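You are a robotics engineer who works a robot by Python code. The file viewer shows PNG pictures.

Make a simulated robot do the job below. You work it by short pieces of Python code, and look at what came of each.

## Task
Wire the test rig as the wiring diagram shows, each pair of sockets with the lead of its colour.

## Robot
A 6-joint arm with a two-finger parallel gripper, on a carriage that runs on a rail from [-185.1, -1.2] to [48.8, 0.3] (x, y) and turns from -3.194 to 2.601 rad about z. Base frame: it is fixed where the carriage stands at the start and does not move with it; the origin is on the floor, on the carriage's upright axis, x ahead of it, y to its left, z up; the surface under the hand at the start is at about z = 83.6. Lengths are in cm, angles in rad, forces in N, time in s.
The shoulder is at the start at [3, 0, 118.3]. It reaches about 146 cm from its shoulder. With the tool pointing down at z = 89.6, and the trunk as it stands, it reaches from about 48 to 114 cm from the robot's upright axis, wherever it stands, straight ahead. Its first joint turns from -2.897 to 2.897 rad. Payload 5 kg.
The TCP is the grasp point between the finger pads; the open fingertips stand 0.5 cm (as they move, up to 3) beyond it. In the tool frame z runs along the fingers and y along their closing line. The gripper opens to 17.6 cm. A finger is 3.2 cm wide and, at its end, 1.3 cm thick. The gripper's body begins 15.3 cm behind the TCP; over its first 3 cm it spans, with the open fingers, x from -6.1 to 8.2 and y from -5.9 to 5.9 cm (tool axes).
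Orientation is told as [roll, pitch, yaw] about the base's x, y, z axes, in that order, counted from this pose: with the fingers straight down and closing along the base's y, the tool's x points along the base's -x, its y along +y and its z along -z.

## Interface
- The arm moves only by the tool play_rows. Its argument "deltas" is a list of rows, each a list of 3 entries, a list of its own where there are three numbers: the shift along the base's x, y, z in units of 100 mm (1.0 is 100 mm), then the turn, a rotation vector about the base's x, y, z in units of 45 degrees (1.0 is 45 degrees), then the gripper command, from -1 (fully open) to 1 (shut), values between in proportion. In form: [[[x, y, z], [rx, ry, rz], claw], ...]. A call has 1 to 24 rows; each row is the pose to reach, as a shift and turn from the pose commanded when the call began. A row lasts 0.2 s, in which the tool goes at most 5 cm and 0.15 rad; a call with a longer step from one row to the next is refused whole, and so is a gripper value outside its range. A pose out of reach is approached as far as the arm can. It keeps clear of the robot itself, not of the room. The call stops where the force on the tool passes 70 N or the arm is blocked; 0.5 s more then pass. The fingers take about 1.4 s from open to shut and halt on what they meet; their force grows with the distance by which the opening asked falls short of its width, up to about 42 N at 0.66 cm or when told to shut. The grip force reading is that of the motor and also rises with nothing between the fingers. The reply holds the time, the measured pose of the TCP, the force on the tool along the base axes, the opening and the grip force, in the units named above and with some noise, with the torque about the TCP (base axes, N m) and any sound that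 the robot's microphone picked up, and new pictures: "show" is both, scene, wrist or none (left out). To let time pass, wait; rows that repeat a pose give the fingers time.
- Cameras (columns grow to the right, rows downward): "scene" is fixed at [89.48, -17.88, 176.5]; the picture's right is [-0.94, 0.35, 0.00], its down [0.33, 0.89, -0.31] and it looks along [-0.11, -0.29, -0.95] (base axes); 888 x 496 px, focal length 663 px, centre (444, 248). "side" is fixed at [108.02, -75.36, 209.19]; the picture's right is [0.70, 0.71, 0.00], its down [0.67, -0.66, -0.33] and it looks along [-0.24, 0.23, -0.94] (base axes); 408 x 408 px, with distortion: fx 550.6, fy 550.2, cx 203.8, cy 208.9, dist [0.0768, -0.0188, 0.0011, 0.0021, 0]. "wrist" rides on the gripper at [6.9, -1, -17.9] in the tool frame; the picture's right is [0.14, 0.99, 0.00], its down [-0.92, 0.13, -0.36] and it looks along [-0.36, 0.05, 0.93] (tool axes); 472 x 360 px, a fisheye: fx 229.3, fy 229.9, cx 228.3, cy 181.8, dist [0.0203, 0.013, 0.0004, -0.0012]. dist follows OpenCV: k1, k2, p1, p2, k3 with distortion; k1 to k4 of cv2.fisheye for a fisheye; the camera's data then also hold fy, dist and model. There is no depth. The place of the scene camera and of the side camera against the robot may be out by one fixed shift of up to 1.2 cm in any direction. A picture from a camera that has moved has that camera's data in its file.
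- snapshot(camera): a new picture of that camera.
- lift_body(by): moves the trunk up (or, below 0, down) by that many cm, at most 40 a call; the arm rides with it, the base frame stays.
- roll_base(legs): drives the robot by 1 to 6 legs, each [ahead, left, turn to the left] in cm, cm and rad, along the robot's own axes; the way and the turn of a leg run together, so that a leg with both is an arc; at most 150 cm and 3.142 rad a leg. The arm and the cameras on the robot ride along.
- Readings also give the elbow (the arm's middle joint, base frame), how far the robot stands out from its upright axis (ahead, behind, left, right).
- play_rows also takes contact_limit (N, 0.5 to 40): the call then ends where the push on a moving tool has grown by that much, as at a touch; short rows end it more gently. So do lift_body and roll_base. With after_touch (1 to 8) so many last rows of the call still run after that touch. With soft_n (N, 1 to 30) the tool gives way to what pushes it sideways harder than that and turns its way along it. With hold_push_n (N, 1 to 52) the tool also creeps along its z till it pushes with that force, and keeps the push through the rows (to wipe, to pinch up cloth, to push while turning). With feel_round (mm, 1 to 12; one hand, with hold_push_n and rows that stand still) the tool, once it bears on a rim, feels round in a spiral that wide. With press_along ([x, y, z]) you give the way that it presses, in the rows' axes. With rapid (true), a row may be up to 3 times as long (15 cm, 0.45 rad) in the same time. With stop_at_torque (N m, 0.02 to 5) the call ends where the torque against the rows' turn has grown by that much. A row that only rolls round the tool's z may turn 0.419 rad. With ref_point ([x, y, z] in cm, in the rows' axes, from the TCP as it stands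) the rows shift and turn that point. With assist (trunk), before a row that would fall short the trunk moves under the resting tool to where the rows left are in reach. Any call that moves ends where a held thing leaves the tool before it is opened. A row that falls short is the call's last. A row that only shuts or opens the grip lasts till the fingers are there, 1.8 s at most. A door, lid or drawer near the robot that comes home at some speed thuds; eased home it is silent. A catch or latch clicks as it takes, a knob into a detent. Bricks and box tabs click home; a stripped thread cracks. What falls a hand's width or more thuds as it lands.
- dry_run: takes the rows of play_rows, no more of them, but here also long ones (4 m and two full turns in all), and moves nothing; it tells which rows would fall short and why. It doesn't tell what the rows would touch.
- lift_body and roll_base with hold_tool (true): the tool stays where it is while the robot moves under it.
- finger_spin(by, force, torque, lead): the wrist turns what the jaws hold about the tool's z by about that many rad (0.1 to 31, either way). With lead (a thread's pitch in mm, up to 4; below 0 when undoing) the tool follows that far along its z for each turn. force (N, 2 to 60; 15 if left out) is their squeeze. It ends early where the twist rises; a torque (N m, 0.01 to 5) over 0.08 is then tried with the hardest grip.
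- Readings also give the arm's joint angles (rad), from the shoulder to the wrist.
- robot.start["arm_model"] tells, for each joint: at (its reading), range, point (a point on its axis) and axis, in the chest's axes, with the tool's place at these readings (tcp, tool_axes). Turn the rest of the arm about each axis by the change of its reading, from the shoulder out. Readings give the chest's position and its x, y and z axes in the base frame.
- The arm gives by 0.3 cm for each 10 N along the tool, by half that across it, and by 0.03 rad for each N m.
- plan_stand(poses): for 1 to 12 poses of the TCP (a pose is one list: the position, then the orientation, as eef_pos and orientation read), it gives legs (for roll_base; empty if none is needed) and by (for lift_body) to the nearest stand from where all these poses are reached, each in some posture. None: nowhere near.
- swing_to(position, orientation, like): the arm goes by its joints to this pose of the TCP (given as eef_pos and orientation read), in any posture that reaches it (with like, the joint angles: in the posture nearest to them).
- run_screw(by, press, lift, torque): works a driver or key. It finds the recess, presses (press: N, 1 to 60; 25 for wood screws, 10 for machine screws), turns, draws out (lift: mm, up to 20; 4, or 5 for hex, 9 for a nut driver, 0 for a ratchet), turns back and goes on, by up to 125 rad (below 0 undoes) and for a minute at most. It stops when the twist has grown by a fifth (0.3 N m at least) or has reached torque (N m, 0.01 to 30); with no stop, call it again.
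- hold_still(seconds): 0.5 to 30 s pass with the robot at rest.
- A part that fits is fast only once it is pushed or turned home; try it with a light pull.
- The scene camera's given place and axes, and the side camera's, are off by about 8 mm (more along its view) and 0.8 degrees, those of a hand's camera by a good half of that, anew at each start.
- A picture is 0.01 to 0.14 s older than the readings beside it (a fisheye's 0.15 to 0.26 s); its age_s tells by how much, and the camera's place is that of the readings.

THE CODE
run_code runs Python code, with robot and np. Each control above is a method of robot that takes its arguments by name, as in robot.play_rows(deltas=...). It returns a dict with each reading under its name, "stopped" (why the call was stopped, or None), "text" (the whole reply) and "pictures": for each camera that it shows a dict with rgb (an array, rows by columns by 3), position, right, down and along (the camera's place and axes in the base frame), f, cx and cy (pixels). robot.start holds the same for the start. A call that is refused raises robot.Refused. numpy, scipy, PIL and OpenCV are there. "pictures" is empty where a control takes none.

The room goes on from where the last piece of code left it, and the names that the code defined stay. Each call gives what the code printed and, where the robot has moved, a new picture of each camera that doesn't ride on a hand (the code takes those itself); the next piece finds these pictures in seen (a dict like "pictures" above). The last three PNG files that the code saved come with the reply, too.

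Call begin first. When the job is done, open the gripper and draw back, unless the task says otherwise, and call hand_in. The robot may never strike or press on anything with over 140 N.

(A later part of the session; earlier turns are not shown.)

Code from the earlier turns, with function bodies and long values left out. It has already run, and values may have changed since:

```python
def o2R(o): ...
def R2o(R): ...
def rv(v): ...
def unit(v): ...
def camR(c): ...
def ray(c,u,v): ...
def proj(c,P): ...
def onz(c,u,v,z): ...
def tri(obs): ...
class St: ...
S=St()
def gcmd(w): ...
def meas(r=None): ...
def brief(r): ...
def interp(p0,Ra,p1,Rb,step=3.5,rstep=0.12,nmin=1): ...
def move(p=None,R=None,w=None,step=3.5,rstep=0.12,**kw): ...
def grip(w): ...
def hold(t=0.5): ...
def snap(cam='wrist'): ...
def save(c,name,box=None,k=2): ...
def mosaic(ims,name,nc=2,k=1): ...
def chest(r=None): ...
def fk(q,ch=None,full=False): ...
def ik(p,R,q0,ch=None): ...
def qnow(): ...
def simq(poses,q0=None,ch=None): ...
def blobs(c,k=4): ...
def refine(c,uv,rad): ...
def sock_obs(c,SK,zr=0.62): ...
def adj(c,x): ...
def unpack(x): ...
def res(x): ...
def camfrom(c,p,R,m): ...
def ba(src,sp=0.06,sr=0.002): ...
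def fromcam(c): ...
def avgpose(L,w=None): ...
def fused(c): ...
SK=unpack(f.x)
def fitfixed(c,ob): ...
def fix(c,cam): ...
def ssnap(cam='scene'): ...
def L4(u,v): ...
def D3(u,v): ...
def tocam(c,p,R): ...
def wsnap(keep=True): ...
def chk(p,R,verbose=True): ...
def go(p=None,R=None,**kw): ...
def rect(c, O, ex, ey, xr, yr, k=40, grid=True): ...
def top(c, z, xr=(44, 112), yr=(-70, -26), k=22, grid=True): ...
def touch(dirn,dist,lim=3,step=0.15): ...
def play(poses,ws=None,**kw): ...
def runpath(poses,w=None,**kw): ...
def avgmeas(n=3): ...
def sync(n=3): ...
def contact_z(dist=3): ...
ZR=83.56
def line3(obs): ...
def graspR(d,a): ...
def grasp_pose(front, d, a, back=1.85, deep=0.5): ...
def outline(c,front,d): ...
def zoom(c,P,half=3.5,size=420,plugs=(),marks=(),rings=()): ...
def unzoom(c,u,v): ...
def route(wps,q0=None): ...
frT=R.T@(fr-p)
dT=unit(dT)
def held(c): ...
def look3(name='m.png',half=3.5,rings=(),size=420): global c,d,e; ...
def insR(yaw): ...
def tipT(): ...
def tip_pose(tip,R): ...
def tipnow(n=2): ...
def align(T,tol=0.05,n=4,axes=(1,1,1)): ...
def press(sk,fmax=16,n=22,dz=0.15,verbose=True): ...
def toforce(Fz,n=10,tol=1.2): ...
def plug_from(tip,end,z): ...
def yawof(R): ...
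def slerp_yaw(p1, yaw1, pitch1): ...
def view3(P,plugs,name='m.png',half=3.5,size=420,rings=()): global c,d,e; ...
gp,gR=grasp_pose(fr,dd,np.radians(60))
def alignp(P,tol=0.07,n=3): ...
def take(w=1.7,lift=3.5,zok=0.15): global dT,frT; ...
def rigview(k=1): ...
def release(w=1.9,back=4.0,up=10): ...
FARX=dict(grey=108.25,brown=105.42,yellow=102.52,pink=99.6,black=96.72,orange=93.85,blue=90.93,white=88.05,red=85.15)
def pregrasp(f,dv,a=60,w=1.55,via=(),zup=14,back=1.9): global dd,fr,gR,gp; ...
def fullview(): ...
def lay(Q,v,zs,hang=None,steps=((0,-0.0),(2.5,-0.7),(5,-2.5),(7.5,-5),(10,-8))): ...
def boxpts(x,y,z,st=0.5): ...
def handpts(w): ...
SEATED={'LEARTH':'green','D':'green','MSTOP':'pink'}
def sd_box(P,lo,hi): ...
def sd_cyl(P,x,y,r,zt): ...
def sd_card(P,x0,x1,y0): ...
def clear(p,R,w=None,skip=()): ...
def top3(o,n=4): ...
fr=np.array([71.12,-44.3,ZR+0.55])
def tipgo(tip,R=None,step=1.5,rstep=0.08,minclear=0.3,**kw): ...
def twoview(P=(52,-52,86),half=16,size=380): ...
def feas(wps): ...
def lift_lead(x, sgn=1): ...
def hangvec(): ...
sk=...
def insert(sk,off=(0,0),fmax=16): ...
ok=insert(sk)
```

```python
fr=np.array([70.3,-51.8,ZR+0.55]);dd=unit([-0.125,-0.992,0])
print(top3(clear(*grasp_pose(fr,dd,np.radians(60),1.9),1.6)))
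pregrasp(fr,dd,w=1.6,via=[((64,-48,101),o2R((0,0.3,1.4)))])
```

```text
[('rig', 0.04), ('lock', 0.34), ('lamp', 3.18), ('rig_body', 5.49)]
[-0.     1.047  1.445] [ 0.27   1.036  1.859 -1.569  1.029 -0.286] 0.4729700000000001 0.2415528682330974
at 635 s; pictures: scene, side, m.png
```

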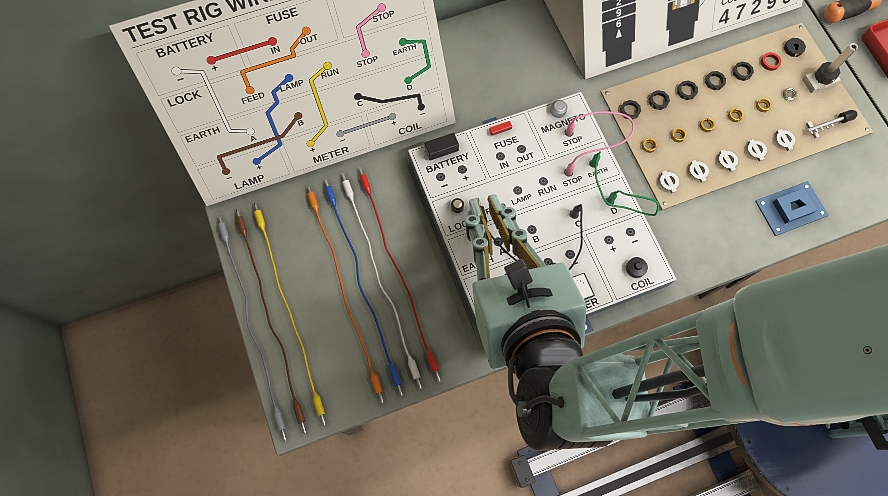

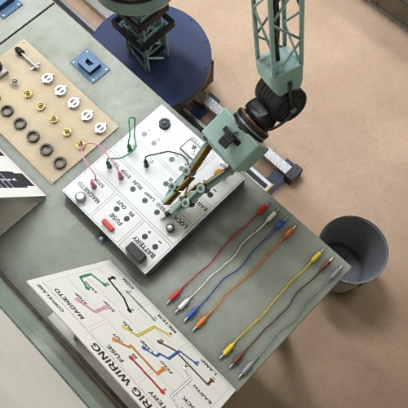

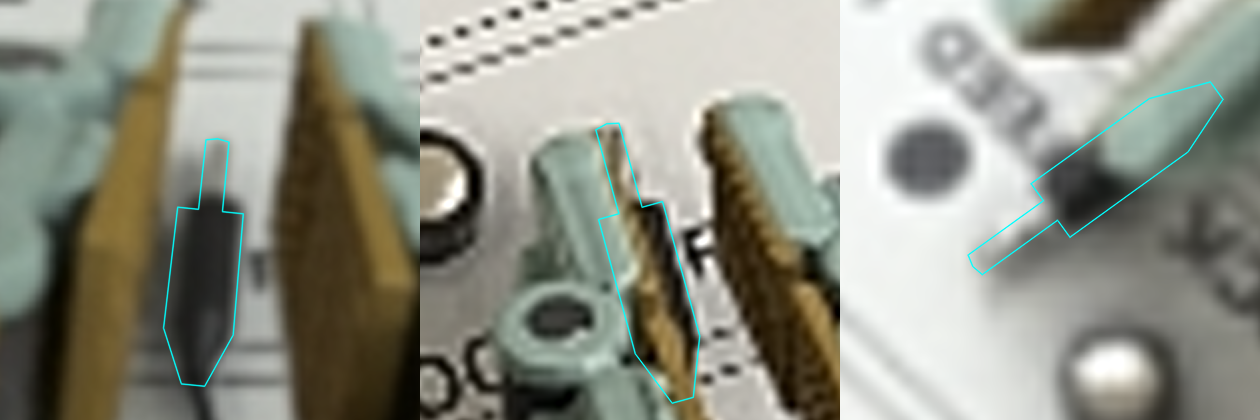

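```python
def turn(tip,y0,y1,pitch=0.0,n=None,**kw):
    # yaw from y0 to y1 with the tool near upright, keeping the pin's tip at 'tip'
    n=n or int(abs(y1-y0)/0.8)+1
    for y in np.linspace(y0,y1,n+1): tipgo(tip,o2R((0,pitch,y)),rstep=0.1,**kw)
if take(1.6):
    look3('g.png');ims=[]
    tipgo((65,-50,94),o2R((0,0.4,1.45)),contact_limit=4)
    turn((58,-46,101),1.45,-2.4,contact_limit=4)
    tipgo((56,-44,102),insR(-2.5),contact_limit=4);ims.append(twoview((52,-46,86)))
    for y in (-2.4,-2.6,-2.8): print(feas([((45,-42,98),insR(y)),((41,-42,88),insR(y)),(SK['COIL-'],insR(y))]),top3(clear(*tip_pose(SK['COIL-']-[0,0,1.6],insR(y)),1.8)))
    mosaic(ims,'d.png',4,1)
```

```text
touch True [ 0.074 -0.069 -0.063] [-0.025 -0.081  0.083] [0.01 0.2  0.22]
t 647.4 p [70.84, -48.37, 86.3] o [0.004, 1.049, 1.455] F [0.3, 0.0, -0.9] T [-0.02, 0.01, 0.02] w 0.99 gf 41.7 stop None mean force: [-0.23, -0.15, 0.18]
[-0.194  0.     4.184] [0.498 0.    0.867] [-0.125 -0.065 -0.02 ]
t 650.2 p [70.92, -48.42, 89.86] o [0.006, 1.048, 1.454] F [-0.2, 0.7, 0.7] T [0.05, 0.01, -0.01] w 1.0 gf 41.6 stop None
{'ok': True, 'marg': array([2.348, 1.276, 0.339, 1.942, 0.965, 0.26 ]), 'dq': np.float64(0.07915473791167438), 'q5': np.float64(0.6378643359884762), 'q': array([ 0.423,  0.784,  2.059, -0.801,  0.691,  2.703])} [('coil', 0.09), ('rig', 0.22), ('D', 3.05), ('C', 4.83)]
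{'ok': True, 'marg': array([2.324, 1.254, 0.416, 2.123, 0.965, 0.273]), 'dq': np.float64(0.05931271717175557), 'q5': np.float64(0.7101916044175591), 'q': array([ 0.449,  0.805,  1.982, -0.642,  0.769,  2.711])} [('rig', 0.22), ('coil', 0.26), ('D', 2.88), ('C', 4.19)]
{'ok': True, 'marg': array([2.292, 1.233, 0.487, 2.27 , 0.965, 0.255]), 'dq': np.float64(0.0652114831296493), 'q5': np.float64(0.7827389503812351), 'q': array([ 0.482,  0.827,  1.911, -0.51 ,  0.845,  2.746])} [('rig', 0.22), ('coil', 0.48), ('D', 2.74), ('C', 3.39)]
at 673 s; pictures: scene, side, g.png, d.png
```

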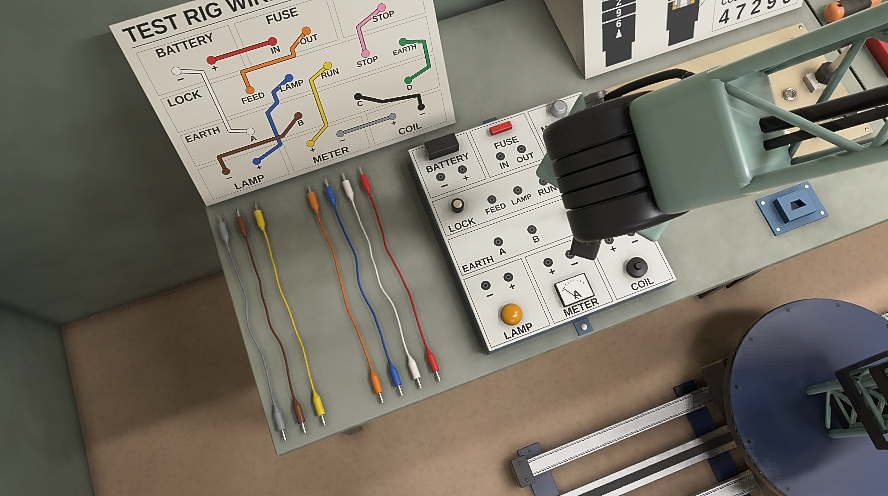

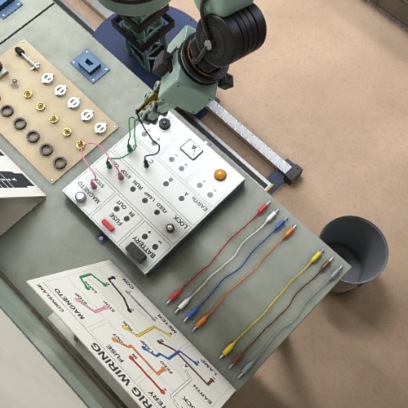

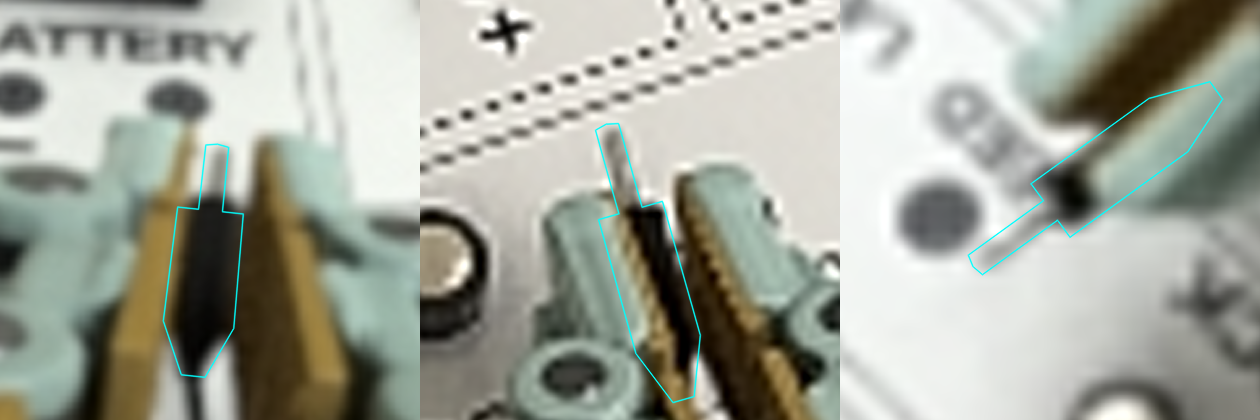

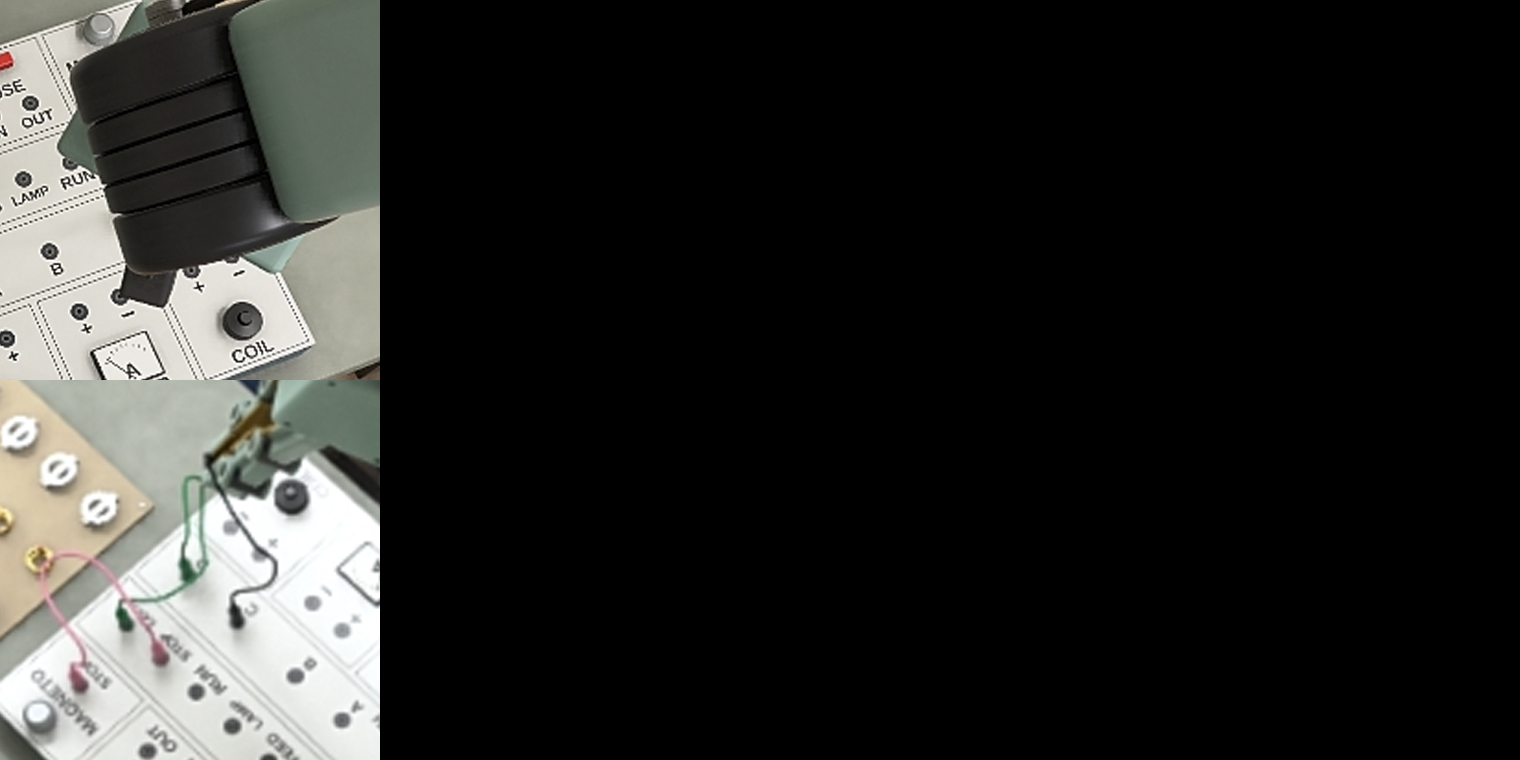

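```python
def sideview(P=(52,-46,88),half=17,size=380): return zoom(ssnap('side'),P,half,size)
ims=[]
for t in [(48,-52,102),(42,-53,96.5),(38,-48,92),(40,-42,89),(46,-40,89.5)]:
    tipgo(t,insR(-2.7),step=1,contact_limit=3);ims.append(sideview())
mosaic(ims,'d.png',5,1)
c=wsnap();save(c,'w.png',k=2)
```

```text
at 692 s; pictures: scene, side, d.png, w.png
```

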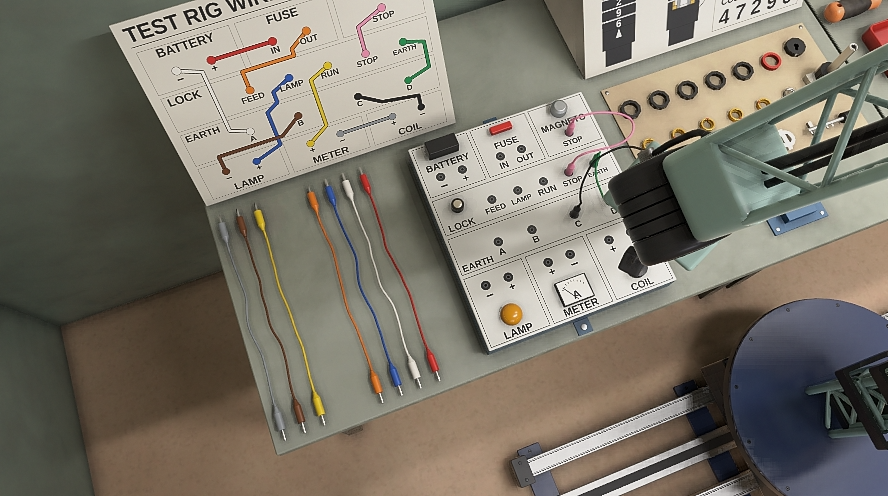

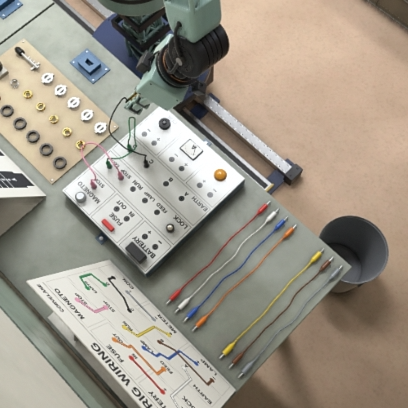

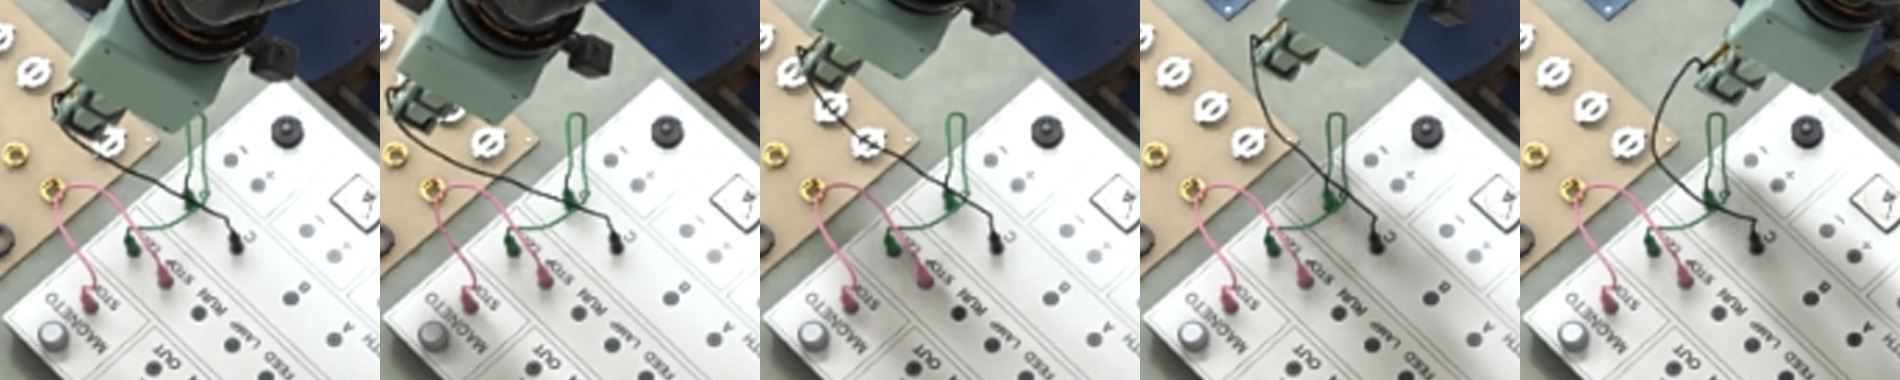

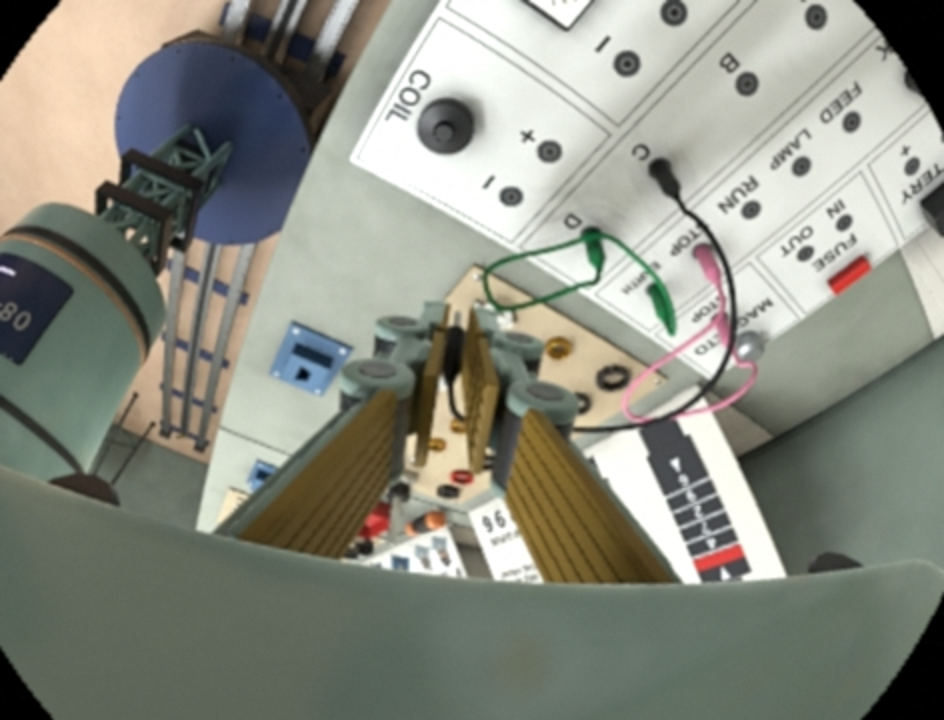

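```python
sk=SK['COIL-']
tipgo((50.4,-40,89),insR(-2.8),step=1,contact_limit=3);tipgo(sk+[0,0,1.5],step=1,contact_limit=3)
look3(rings=[sk],half=4)
ok=insert(sk)
look3('i.png',rings=[sk],half=3)
if ok:
    release(1.7);SEATED['COIL-']='black'
    go((68,-42,103),o2R((0,0,-2.2)));grip(6);c=wsnap();save(c,'w.png',k=2)
```

```text
aligned [-0.054  0.008  0.   ] [ 0.004  0.004 -1.   ] [-0.215  0.28  -0.165]
touch True [-0.126 -0.166 -0.116] [0.685 1.94  0.7  ]
SOUND heard snap
[[ 0.01  0.04 -0.14 -0.74 -0.86  0.69]
 [ 0.   -0.02 -1.42 -0.23 -0.91  6.72]
 [ 0.    0.01 -1.6  -2.69 -0.25  8.29]
 [ 0.01 -0.   -1.6  -1.08 -1.19 13.16]
 [ 0.05 -0.01 -1.62 -0.78  1.18 19.02]]
snap at -1.59 torque [-0.04  0.35] if all on plug [-0.089  0.417] w 1.0
t 734.5 p [55.52, -38.58, 101.24] o [-0.002, -0.52, -2.797] F [-0.6, 0.2, -0.5] T [0.03, 0.04, -0.02] w 1.69 gf 0.1 stop None
at 739 s; pictures: scene, side, m.png, i.png, w.png
```

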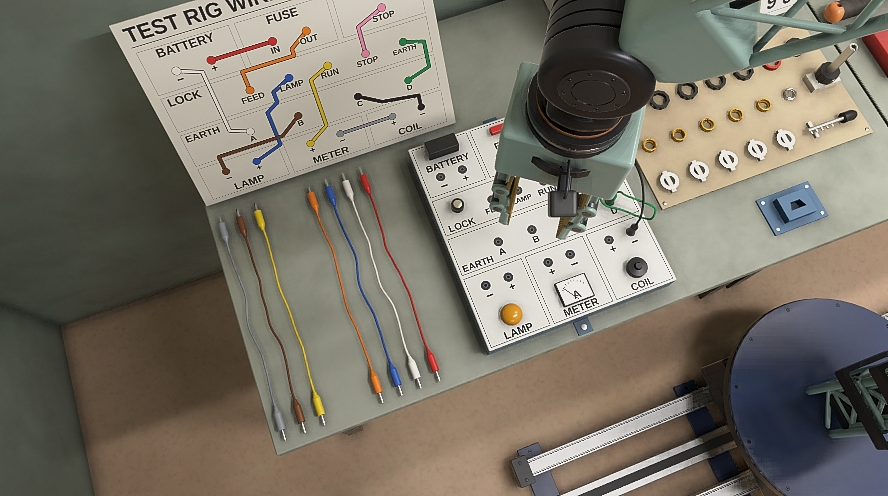

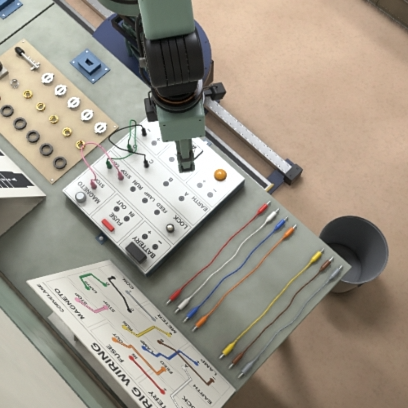

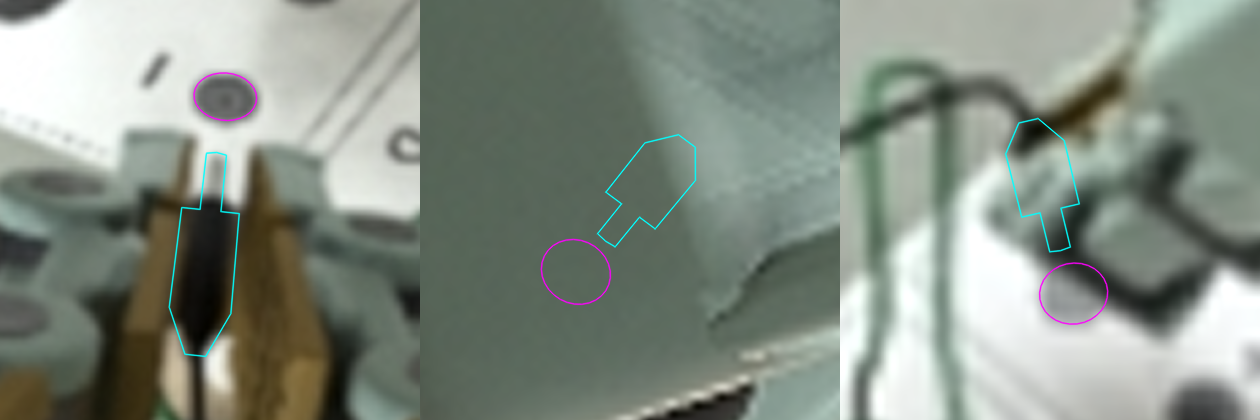

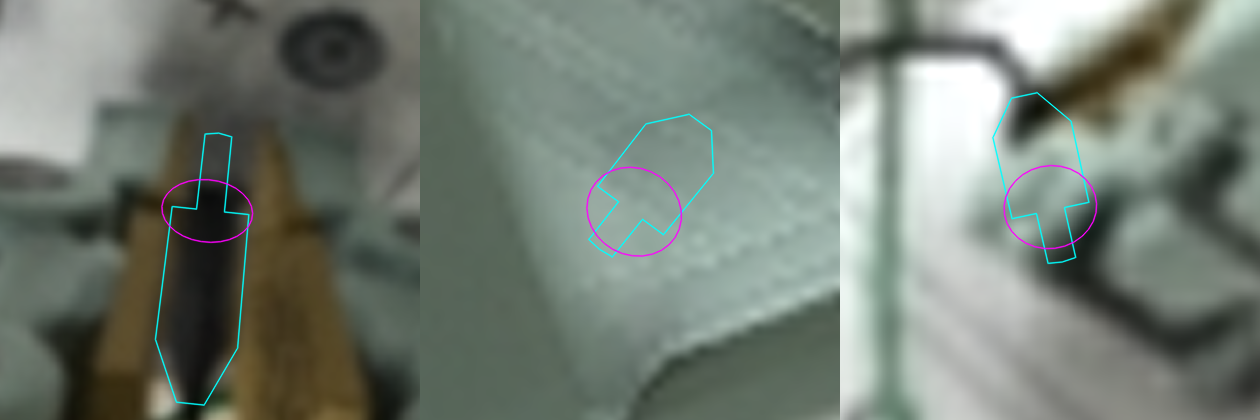

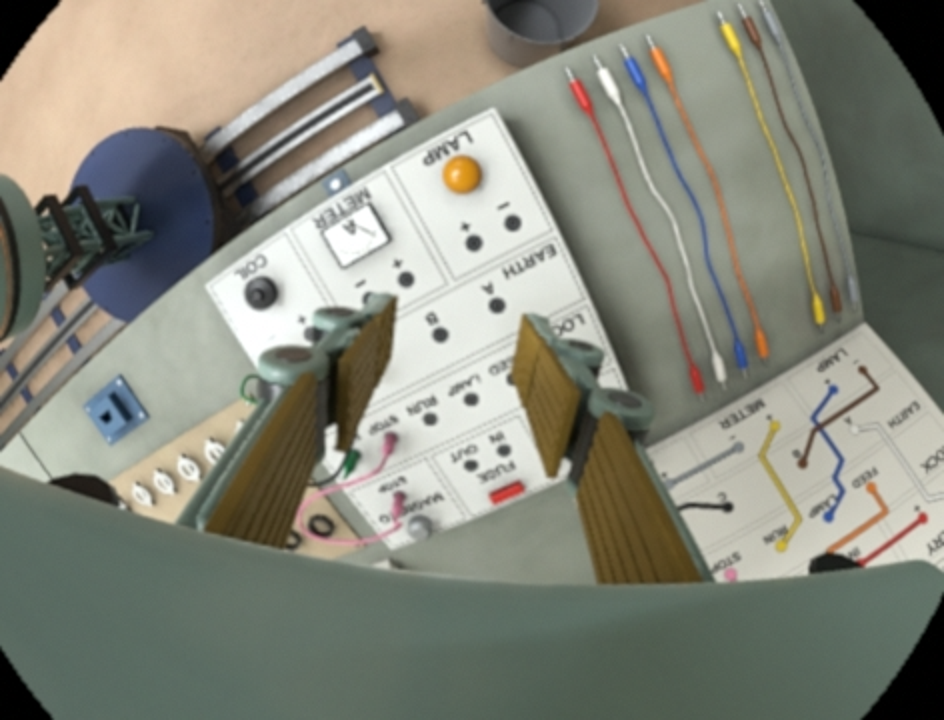

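```python
def roll(dx):
    r=robot.roll_base(legs=[[dx,0,0]]);S.last=r;print(r['stopped'],r['robot x, y, heading']);hold(1);sync(3)
def relocal():
    c=wsnap();ob=sock_obs(c,{k:v for k,v in SK.items() if k not in SEATED})
    E=np.array([onz(c,*uv,ZR)-SK[k] for k,uv in ob.items()]);print(len(E),'offset',np.median(E,0),'sd',E.std(0))
go((60,-46,101),o2R((0,0,-1.0)));go((56,-46,101),o2R((0,0,0)));grip(8)
relocal();roll(14);relocal();relocal()
pregrasp((FARX['grey'],-64.62,80.55),(0.003,-1,0),via=[((80,-48,103),o2R((0,0.3,0.8))),((90,-48,102),o2R((0,0.5,1.57)))])
```

```text
9 offset [ 0.004 -0.024 -0.003] sd [0.033 0.068 0.   ]
None [14.17, 0.09, 0.003]
13 offset [-0.053 -0.097 -0.003] sd [0.011 0.012 0.   ]
13 offset [-0.051 -0.096 -0.003] sd [0.011 0.012 0.   ]
[0.    1.047 1.574] [ 0.34   1.272  1.184 -1.46   0.962 -0.813] 0.6156300000000001 0.1136870768688707
at 763 s; pictures: scene, side, m.png
```

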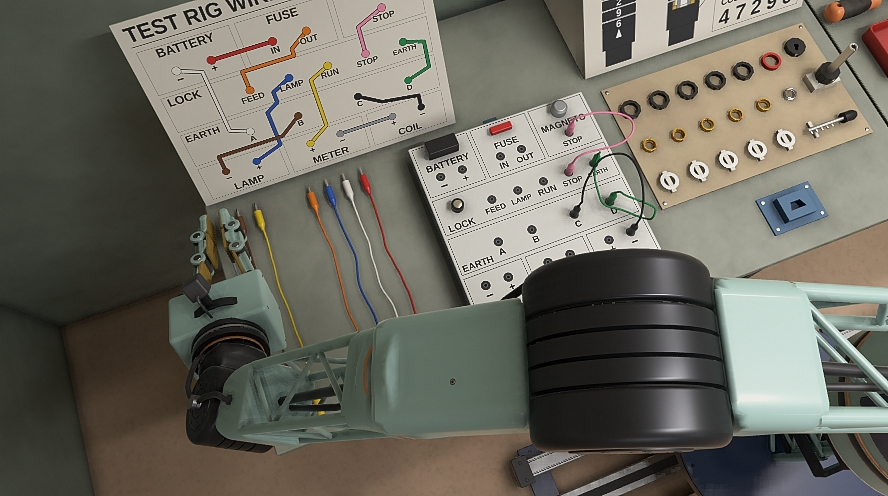

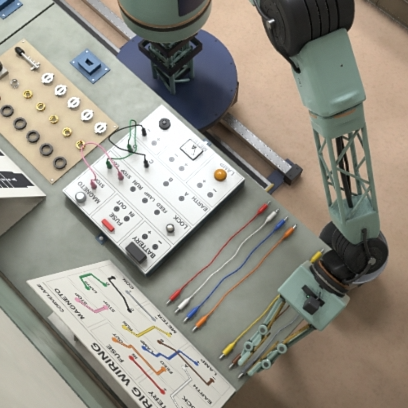

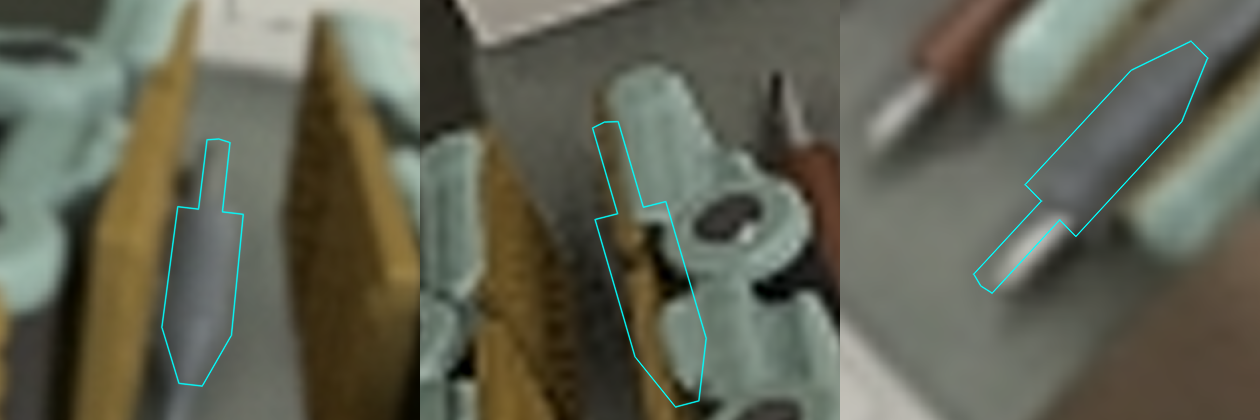

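```python
def options(k,ys,q0=None):
    for y in ys:
        p_,R_=tip_pose(SK[k]-[0,0,1.6],insR(y));print(k,y,top3(clear(p_,R_,1.7),4))
if take(1.55):
    look3('g.png');lift_lead(fr[0])
    tipgo((96,-44,119));roll(-14);print(S.p)
    options('COIL+',[1.2,1.4,1.57,1.75,-2.6,-3.0]);options('MET-',[1.2,1.57,1.75,1.9])
```

```text
touch False [ 0.057 -0.006 -0.115] [-0.097 -0.057  0.063] [-0.16  -0.36   2.695]
t 773.1 p [108.35, -61.06, 82.78] o [-0.002, 1.053, 1.575] F [-0.8, -0.8, 3.2] T [-0.04, 0.03, 0.01] w 0.96 gf 41.6 stop None mean force: [-0.05, -0.36, 3.12]
[-0.102  0.     4.196] [0.494 0.    0.869] [-0.465 -0.23   3.19 ]
t 776.2 p [108.29, -61.18, 86.22] o [-0.002, 1.051, 1.574] F [-0.4, 0.8, 0.6] T [0.03, 0.01, -0.03] w 0.02 gf 28.2 stop None
STOPPED stopped in row 2: the held thing left the tool; the commanded pose is now the measured one
Traceback (most recent call last):
  File "code54", line 5, in <module>
    look3('g.png');lift_lead(fr[0])
                   ~~~~~~~~~^^^^^^^
  File "code47", line 4, in lift_lead
    tipgo((x,y0-10*sgn,93),step=2);tipgo((x,y0-1*sgn,103),step=2);tipgo((x,y0+4*sgn,112),step=2);tipgo((x-2,y0+5*sgn,119),step=2)
    ~~~~~^^^^^^^^^^^^^^^^^^^^^^^^^
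  File "code43", line 7, in tipgo
    r=runpath(ps,**kw);assert not r['stopped'];return r
                              ^^^^^^^^^^^^^^^^
AssertionError
at 777 s; pictures: scene, side, g.png
```

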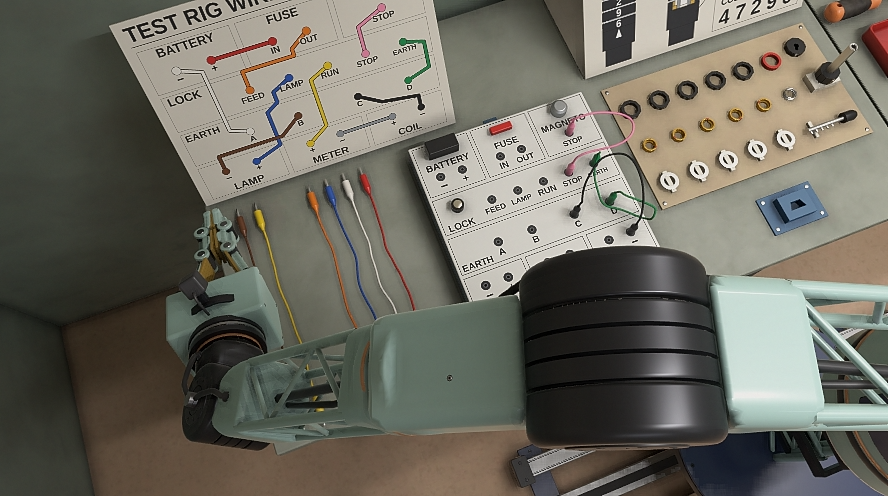

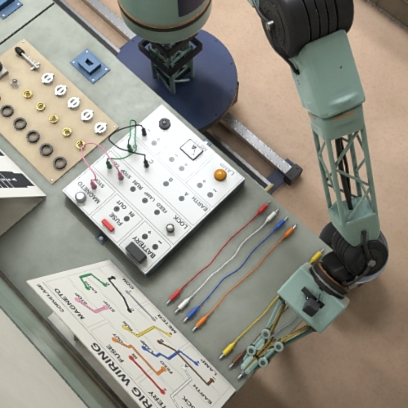

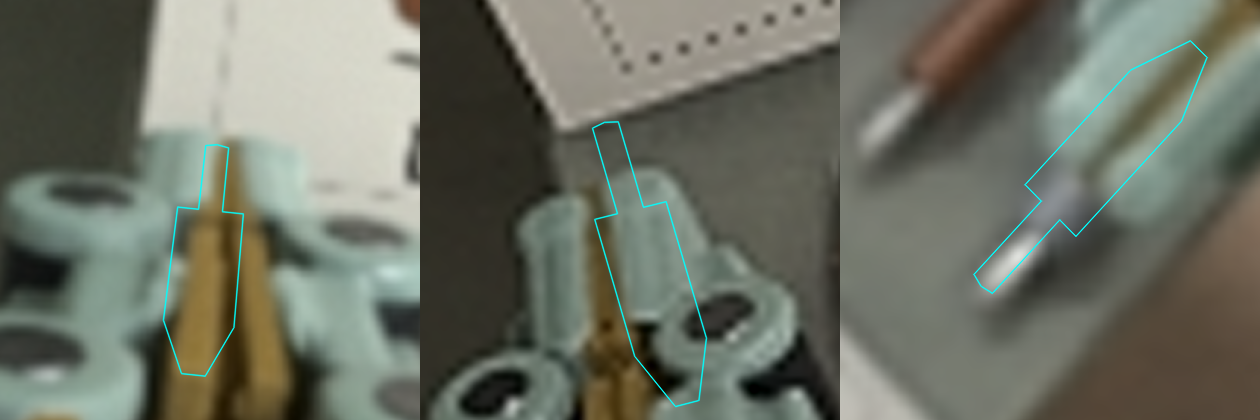

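```python
grip(3.0);sync(2);print(S.p)
go(gp+[0,0,4],gR,step=1)
view3(fr,[(fr,dd)],half=4.5,size=520);save(c,'w.png',k=2)
```

```text
[108.422 -61.083  86.209]
at 781 s; pictures: scene, side, m.png, w.png
```

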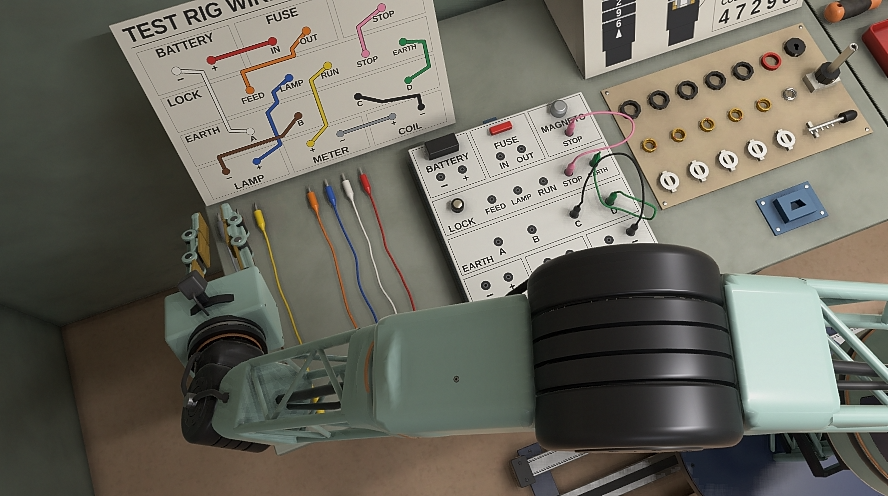

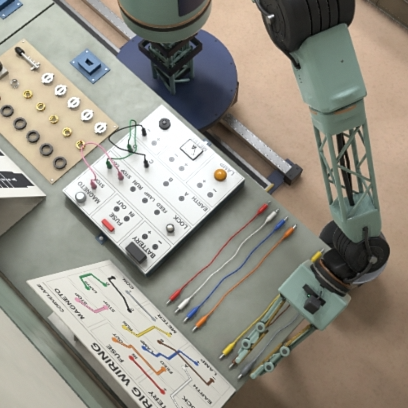

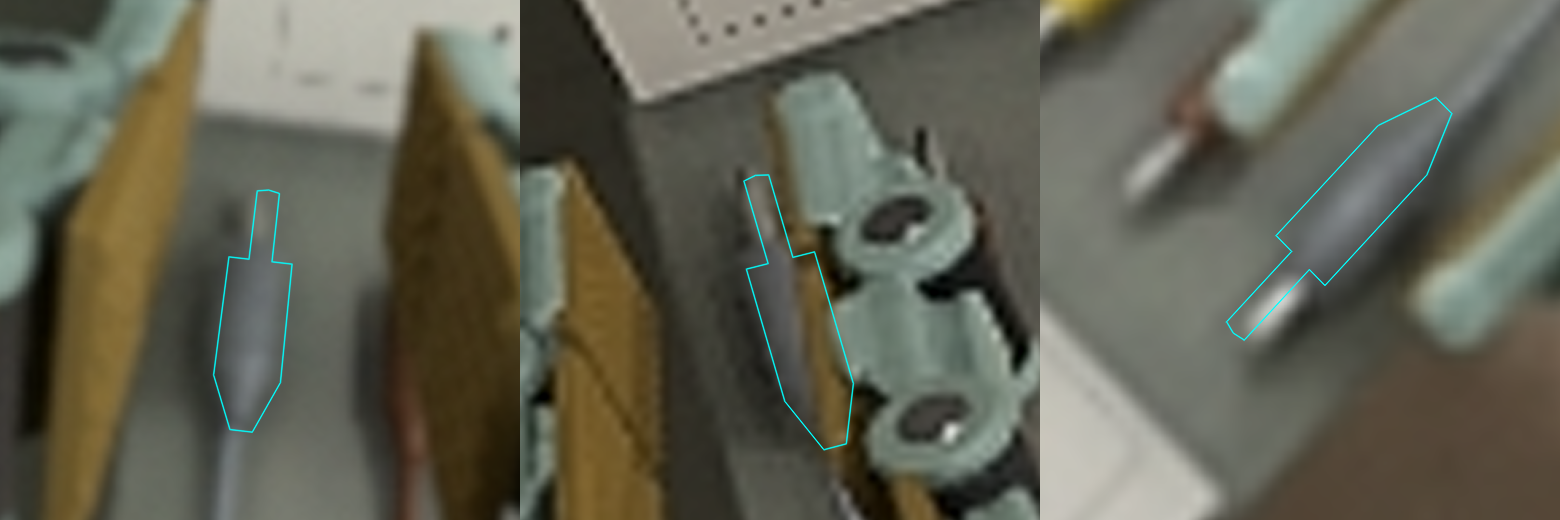

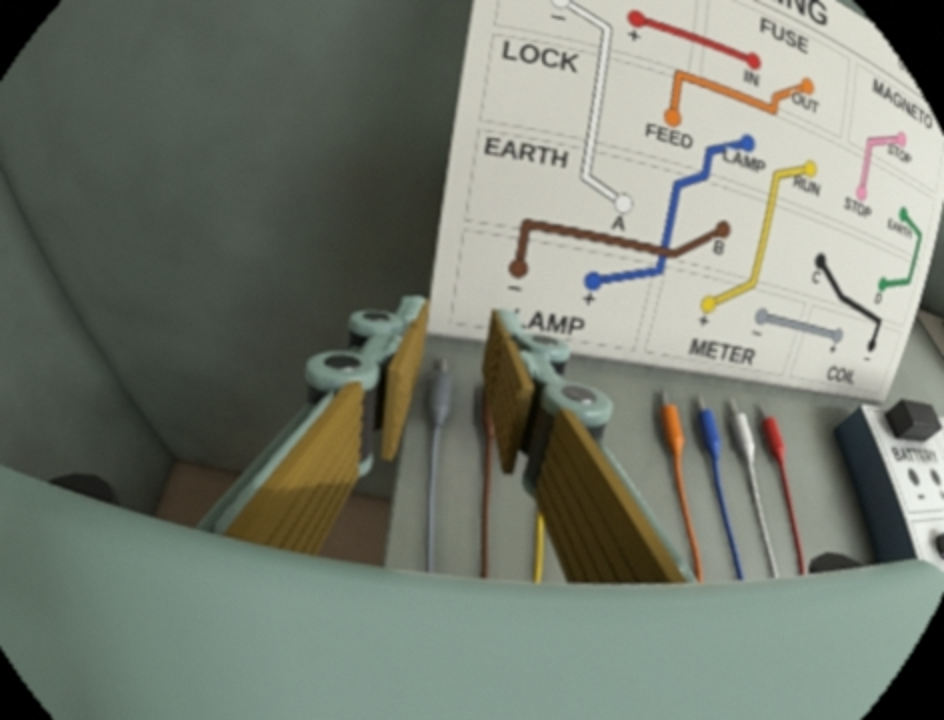

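```python
def take(w=1.7,lift=3.5,zok=0.15):
    global frT,dT
    if abs(S.w-w)>0.05: grip(w)
    sync(2)
    r=move(gp+[0,0,1.8],gR,step=0.6,contact_limit=4);assert not r['stopped']
    r=move(gp+[0,0,1.25],gR,step=0.3,contact_limit=4);assert not r['stopped']
    alignp(gp)
    r=touch((0,0,-1),1.9,lim=3,step=0.13);p,R,F=avgmeas(2);print('touch',bool(r['stopped']),p-gp,R.T@(p-gp),F)
    if p[2]-gp[2]>zok: print('TOO HIGH');return False
    if F[2]>1.5: move(S.p+[0,0,0.07]);print(avgmeas(1)[2])
    r=grip(0.65);brief(r);r=grip(0.3);brief(r)
    p,R,F=avgmeas(2)
    frT=R.T@(fr-p);frT[1]=0;dT=R.T@dd;dT[1]=0;dT=unit(dT);print(frT,dT,F)
    if not 0.9<S.last['gripper_width']<1.15: print('ODD WIDTH');return False
    r=move(S.p+[0,0,0.6],step=0.2,contact_limit=4);r=hold(1)
    if r['gripper_width']<0.9: print('LOST',r['gripper_width']);return False
    r=move(S.p+[0,0,lift-0.6],step=1,contact_limit=4);brief(r)
    return r['gripper_width']>0.9
fr=np.array([108.38,-64.62,80.55]);dd=unit([-0.01,-1,0]);gp,gR=grasp_pose(fr,dd,np.radians(60),1.85)
ok=take(1.7);print(ok)
look3('g.png')
```

```text
touch True [-0.24   0.154 -0.114] [-0.174  0.242 -0.073] [-0.18   0.565  0.16 ]
t 794.3 p [108.23, -60.87, 82.87] o [-0.002, 1.045, 1.556] F [0.1, 0.0, 0.0] T [0.02, 0.01, 0.01] w 1.0 gf 25.4 stop None mean force: [0.06, -0.17, 0.24]
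t 794.7 p [108.23, -60.87, 82.87] o [0.0, 1.045, 1.556] F [0.0, -0.1, -0.8] T [-0.01, 0.03, 0.03] w 1.0 gf 42.0 stop None mean force: [0.04, 0.03, 0.4]
[-0.062  0.     4.293] [0.501 0.    0.865] [-0.165  0.22  -0.045]
t 799.4 p [108.43, -61.06, 86.6] o [0.0, 1.045, 1.556] F [-0.1, -0.2, -0.7] T [0.01, -0.02, -0.01] w 1.0 gf 41.7 stop None
True
at 800 s; pictures: scene, side, g.png
```

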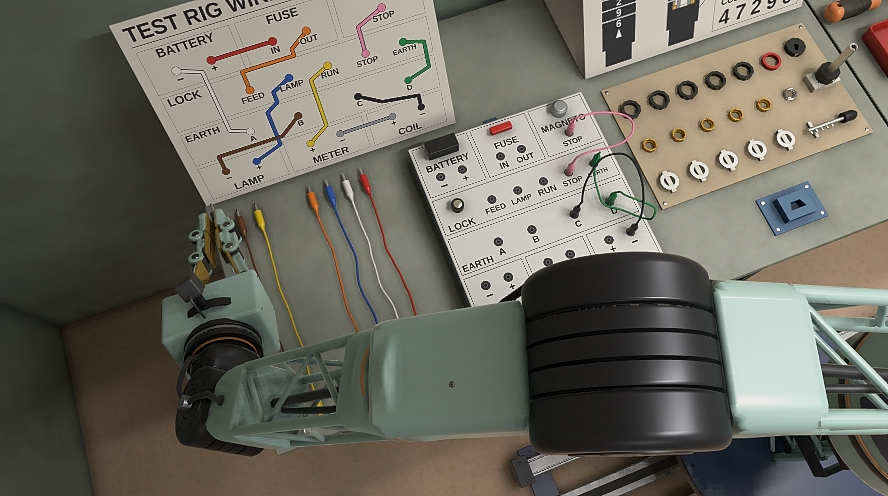

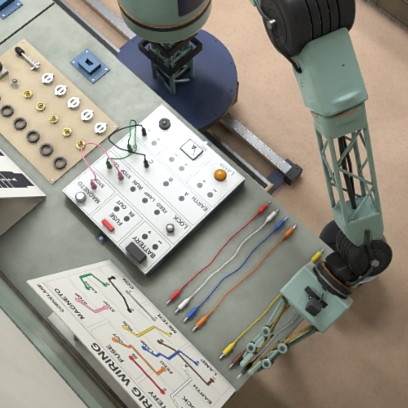

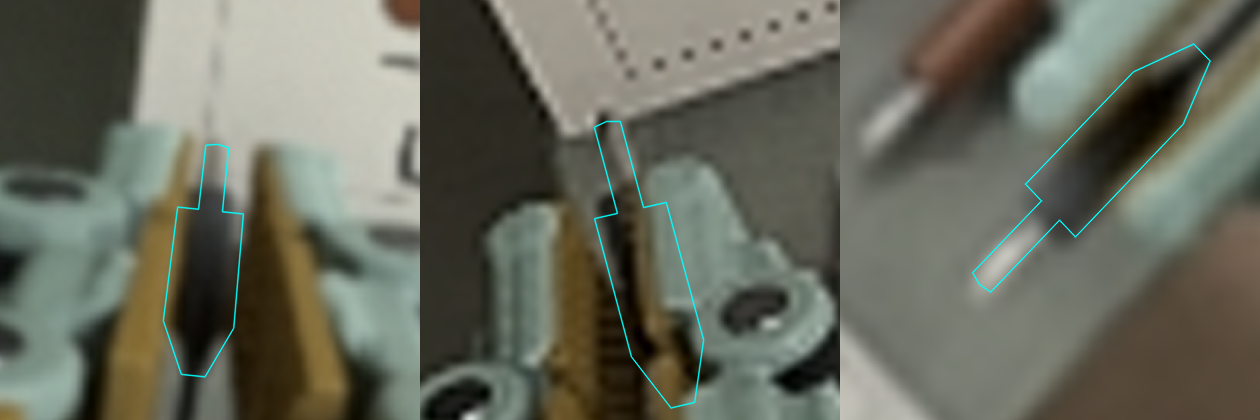

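```python
frT=frT+0.17*dT
lift_lead(fr[0]-0.2)
tipgo((96,-44,119));roll(-14);print(S.p,S.last['gripper_width'])
options('COIL+',[1.2,1.4,1.57,1.75,-2.6,-3.0]);options('MET-',[1.2,1.57,1.75,1.9])
tipgo((73,-48,115),insR(1.57));tipgo((66.5,-55,112),insR(0.5));hold(1.5)
look3('g.png')
```

```text
SOUND heard thud
STOPPED stopped in row 7: the held thing left the tool; the commanded pose is now the measured one
Traceback (most recent call last):
  File "code57", line 2, in <module>
    lift_lead(fr[0]-0.2)
    ~~~~~~~~~^^^^^^^^^^^
  File "code47", line 4, in lift_lead
    tipgo((x,y0-10*sgn,93),step=2);tipgo((x,y0-1*sgn,103),step=2);tipgo((x,y0+4*sgn,112),step=2);tipgo((x-2,y0+5*sgn,119),step=2)
    ~~~~~^^^^^^^^^^^^^^^^^^^^^^^^^
  File "code43", line 7, in tipgo
    r=runpath(ps,**kw);assert not r['stopped'];return r
                              ^^^^^^^^^^^^^^^^
AssertionError
at 802 s; pictures: scene, side
```

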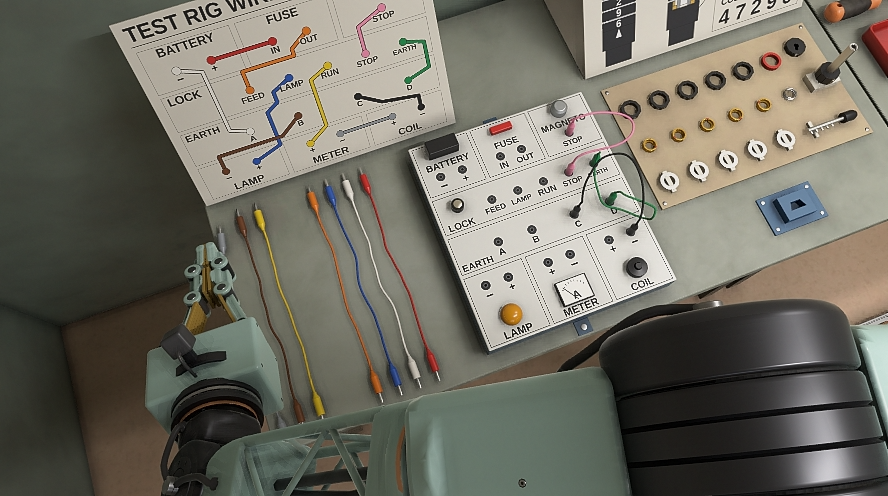

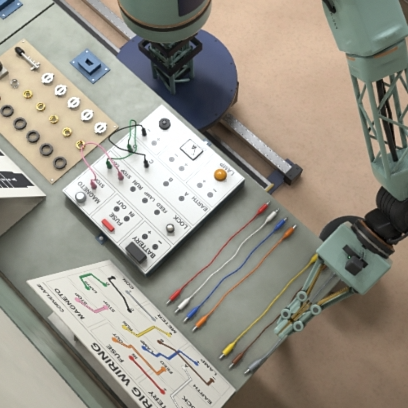

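```python
sync(2);print(S.p);grip(3.0)
go((101,-50,100),step=2)
d=ssnap();c=wsnap();e=ssnap('side')
save(np.hstack([top(k,80.55,(103,112),(-68,-50),45) for k in (d,c,e)]),'t.png',k=1)
```

```text
[108.29  -52.406  95.249]
at 806 s; pictures: scene, side, t.png
```

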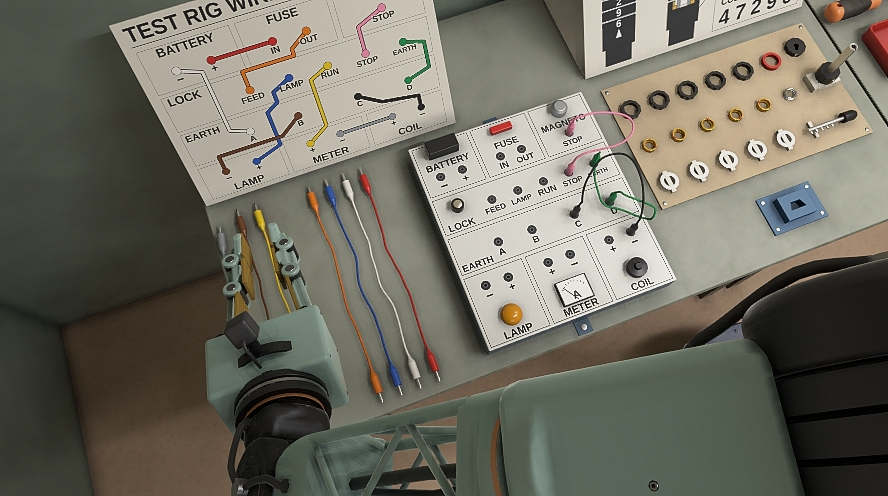

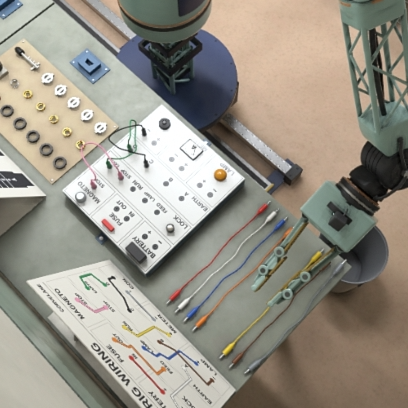

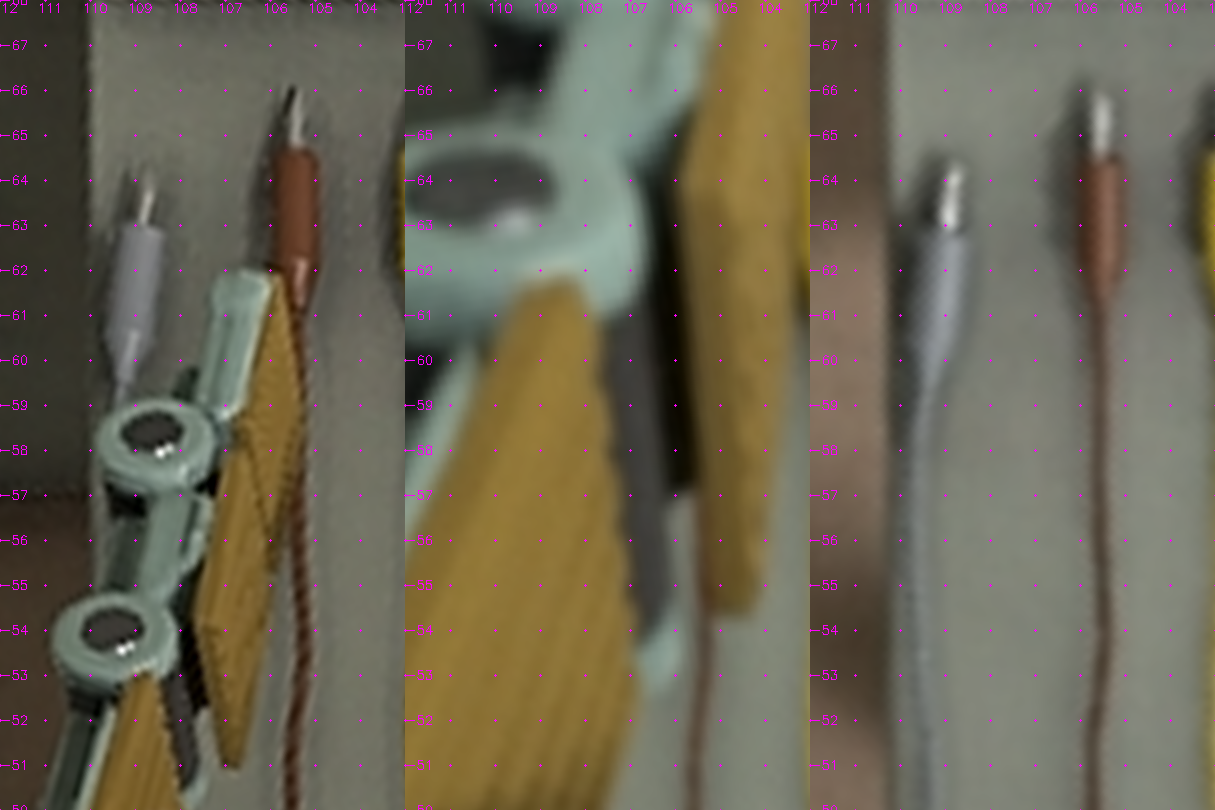

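```python
fr=np.array([108.87,-62.95,80.55]);dd=unit([-0.133,-0.991,0])
print(top3(clear(*grasp_pose(fr,dd,np.radians(68),1.45),1.7)))
pregrasp(fr,dd,a=68,w=1.7,back=1.45,zup=10)
```

```text
[('table_body', 2.87), ('card', 6.2), ('wall', 25.49), ('rig_body', 28.29)]
[0.    1.187 1.437] [ 0.292  1.386  0.983 -1.401  1.191 -0.836] 0.6732576122965812 0.12029732687693584
at 812 s; pictures: scene, side, m.png
```

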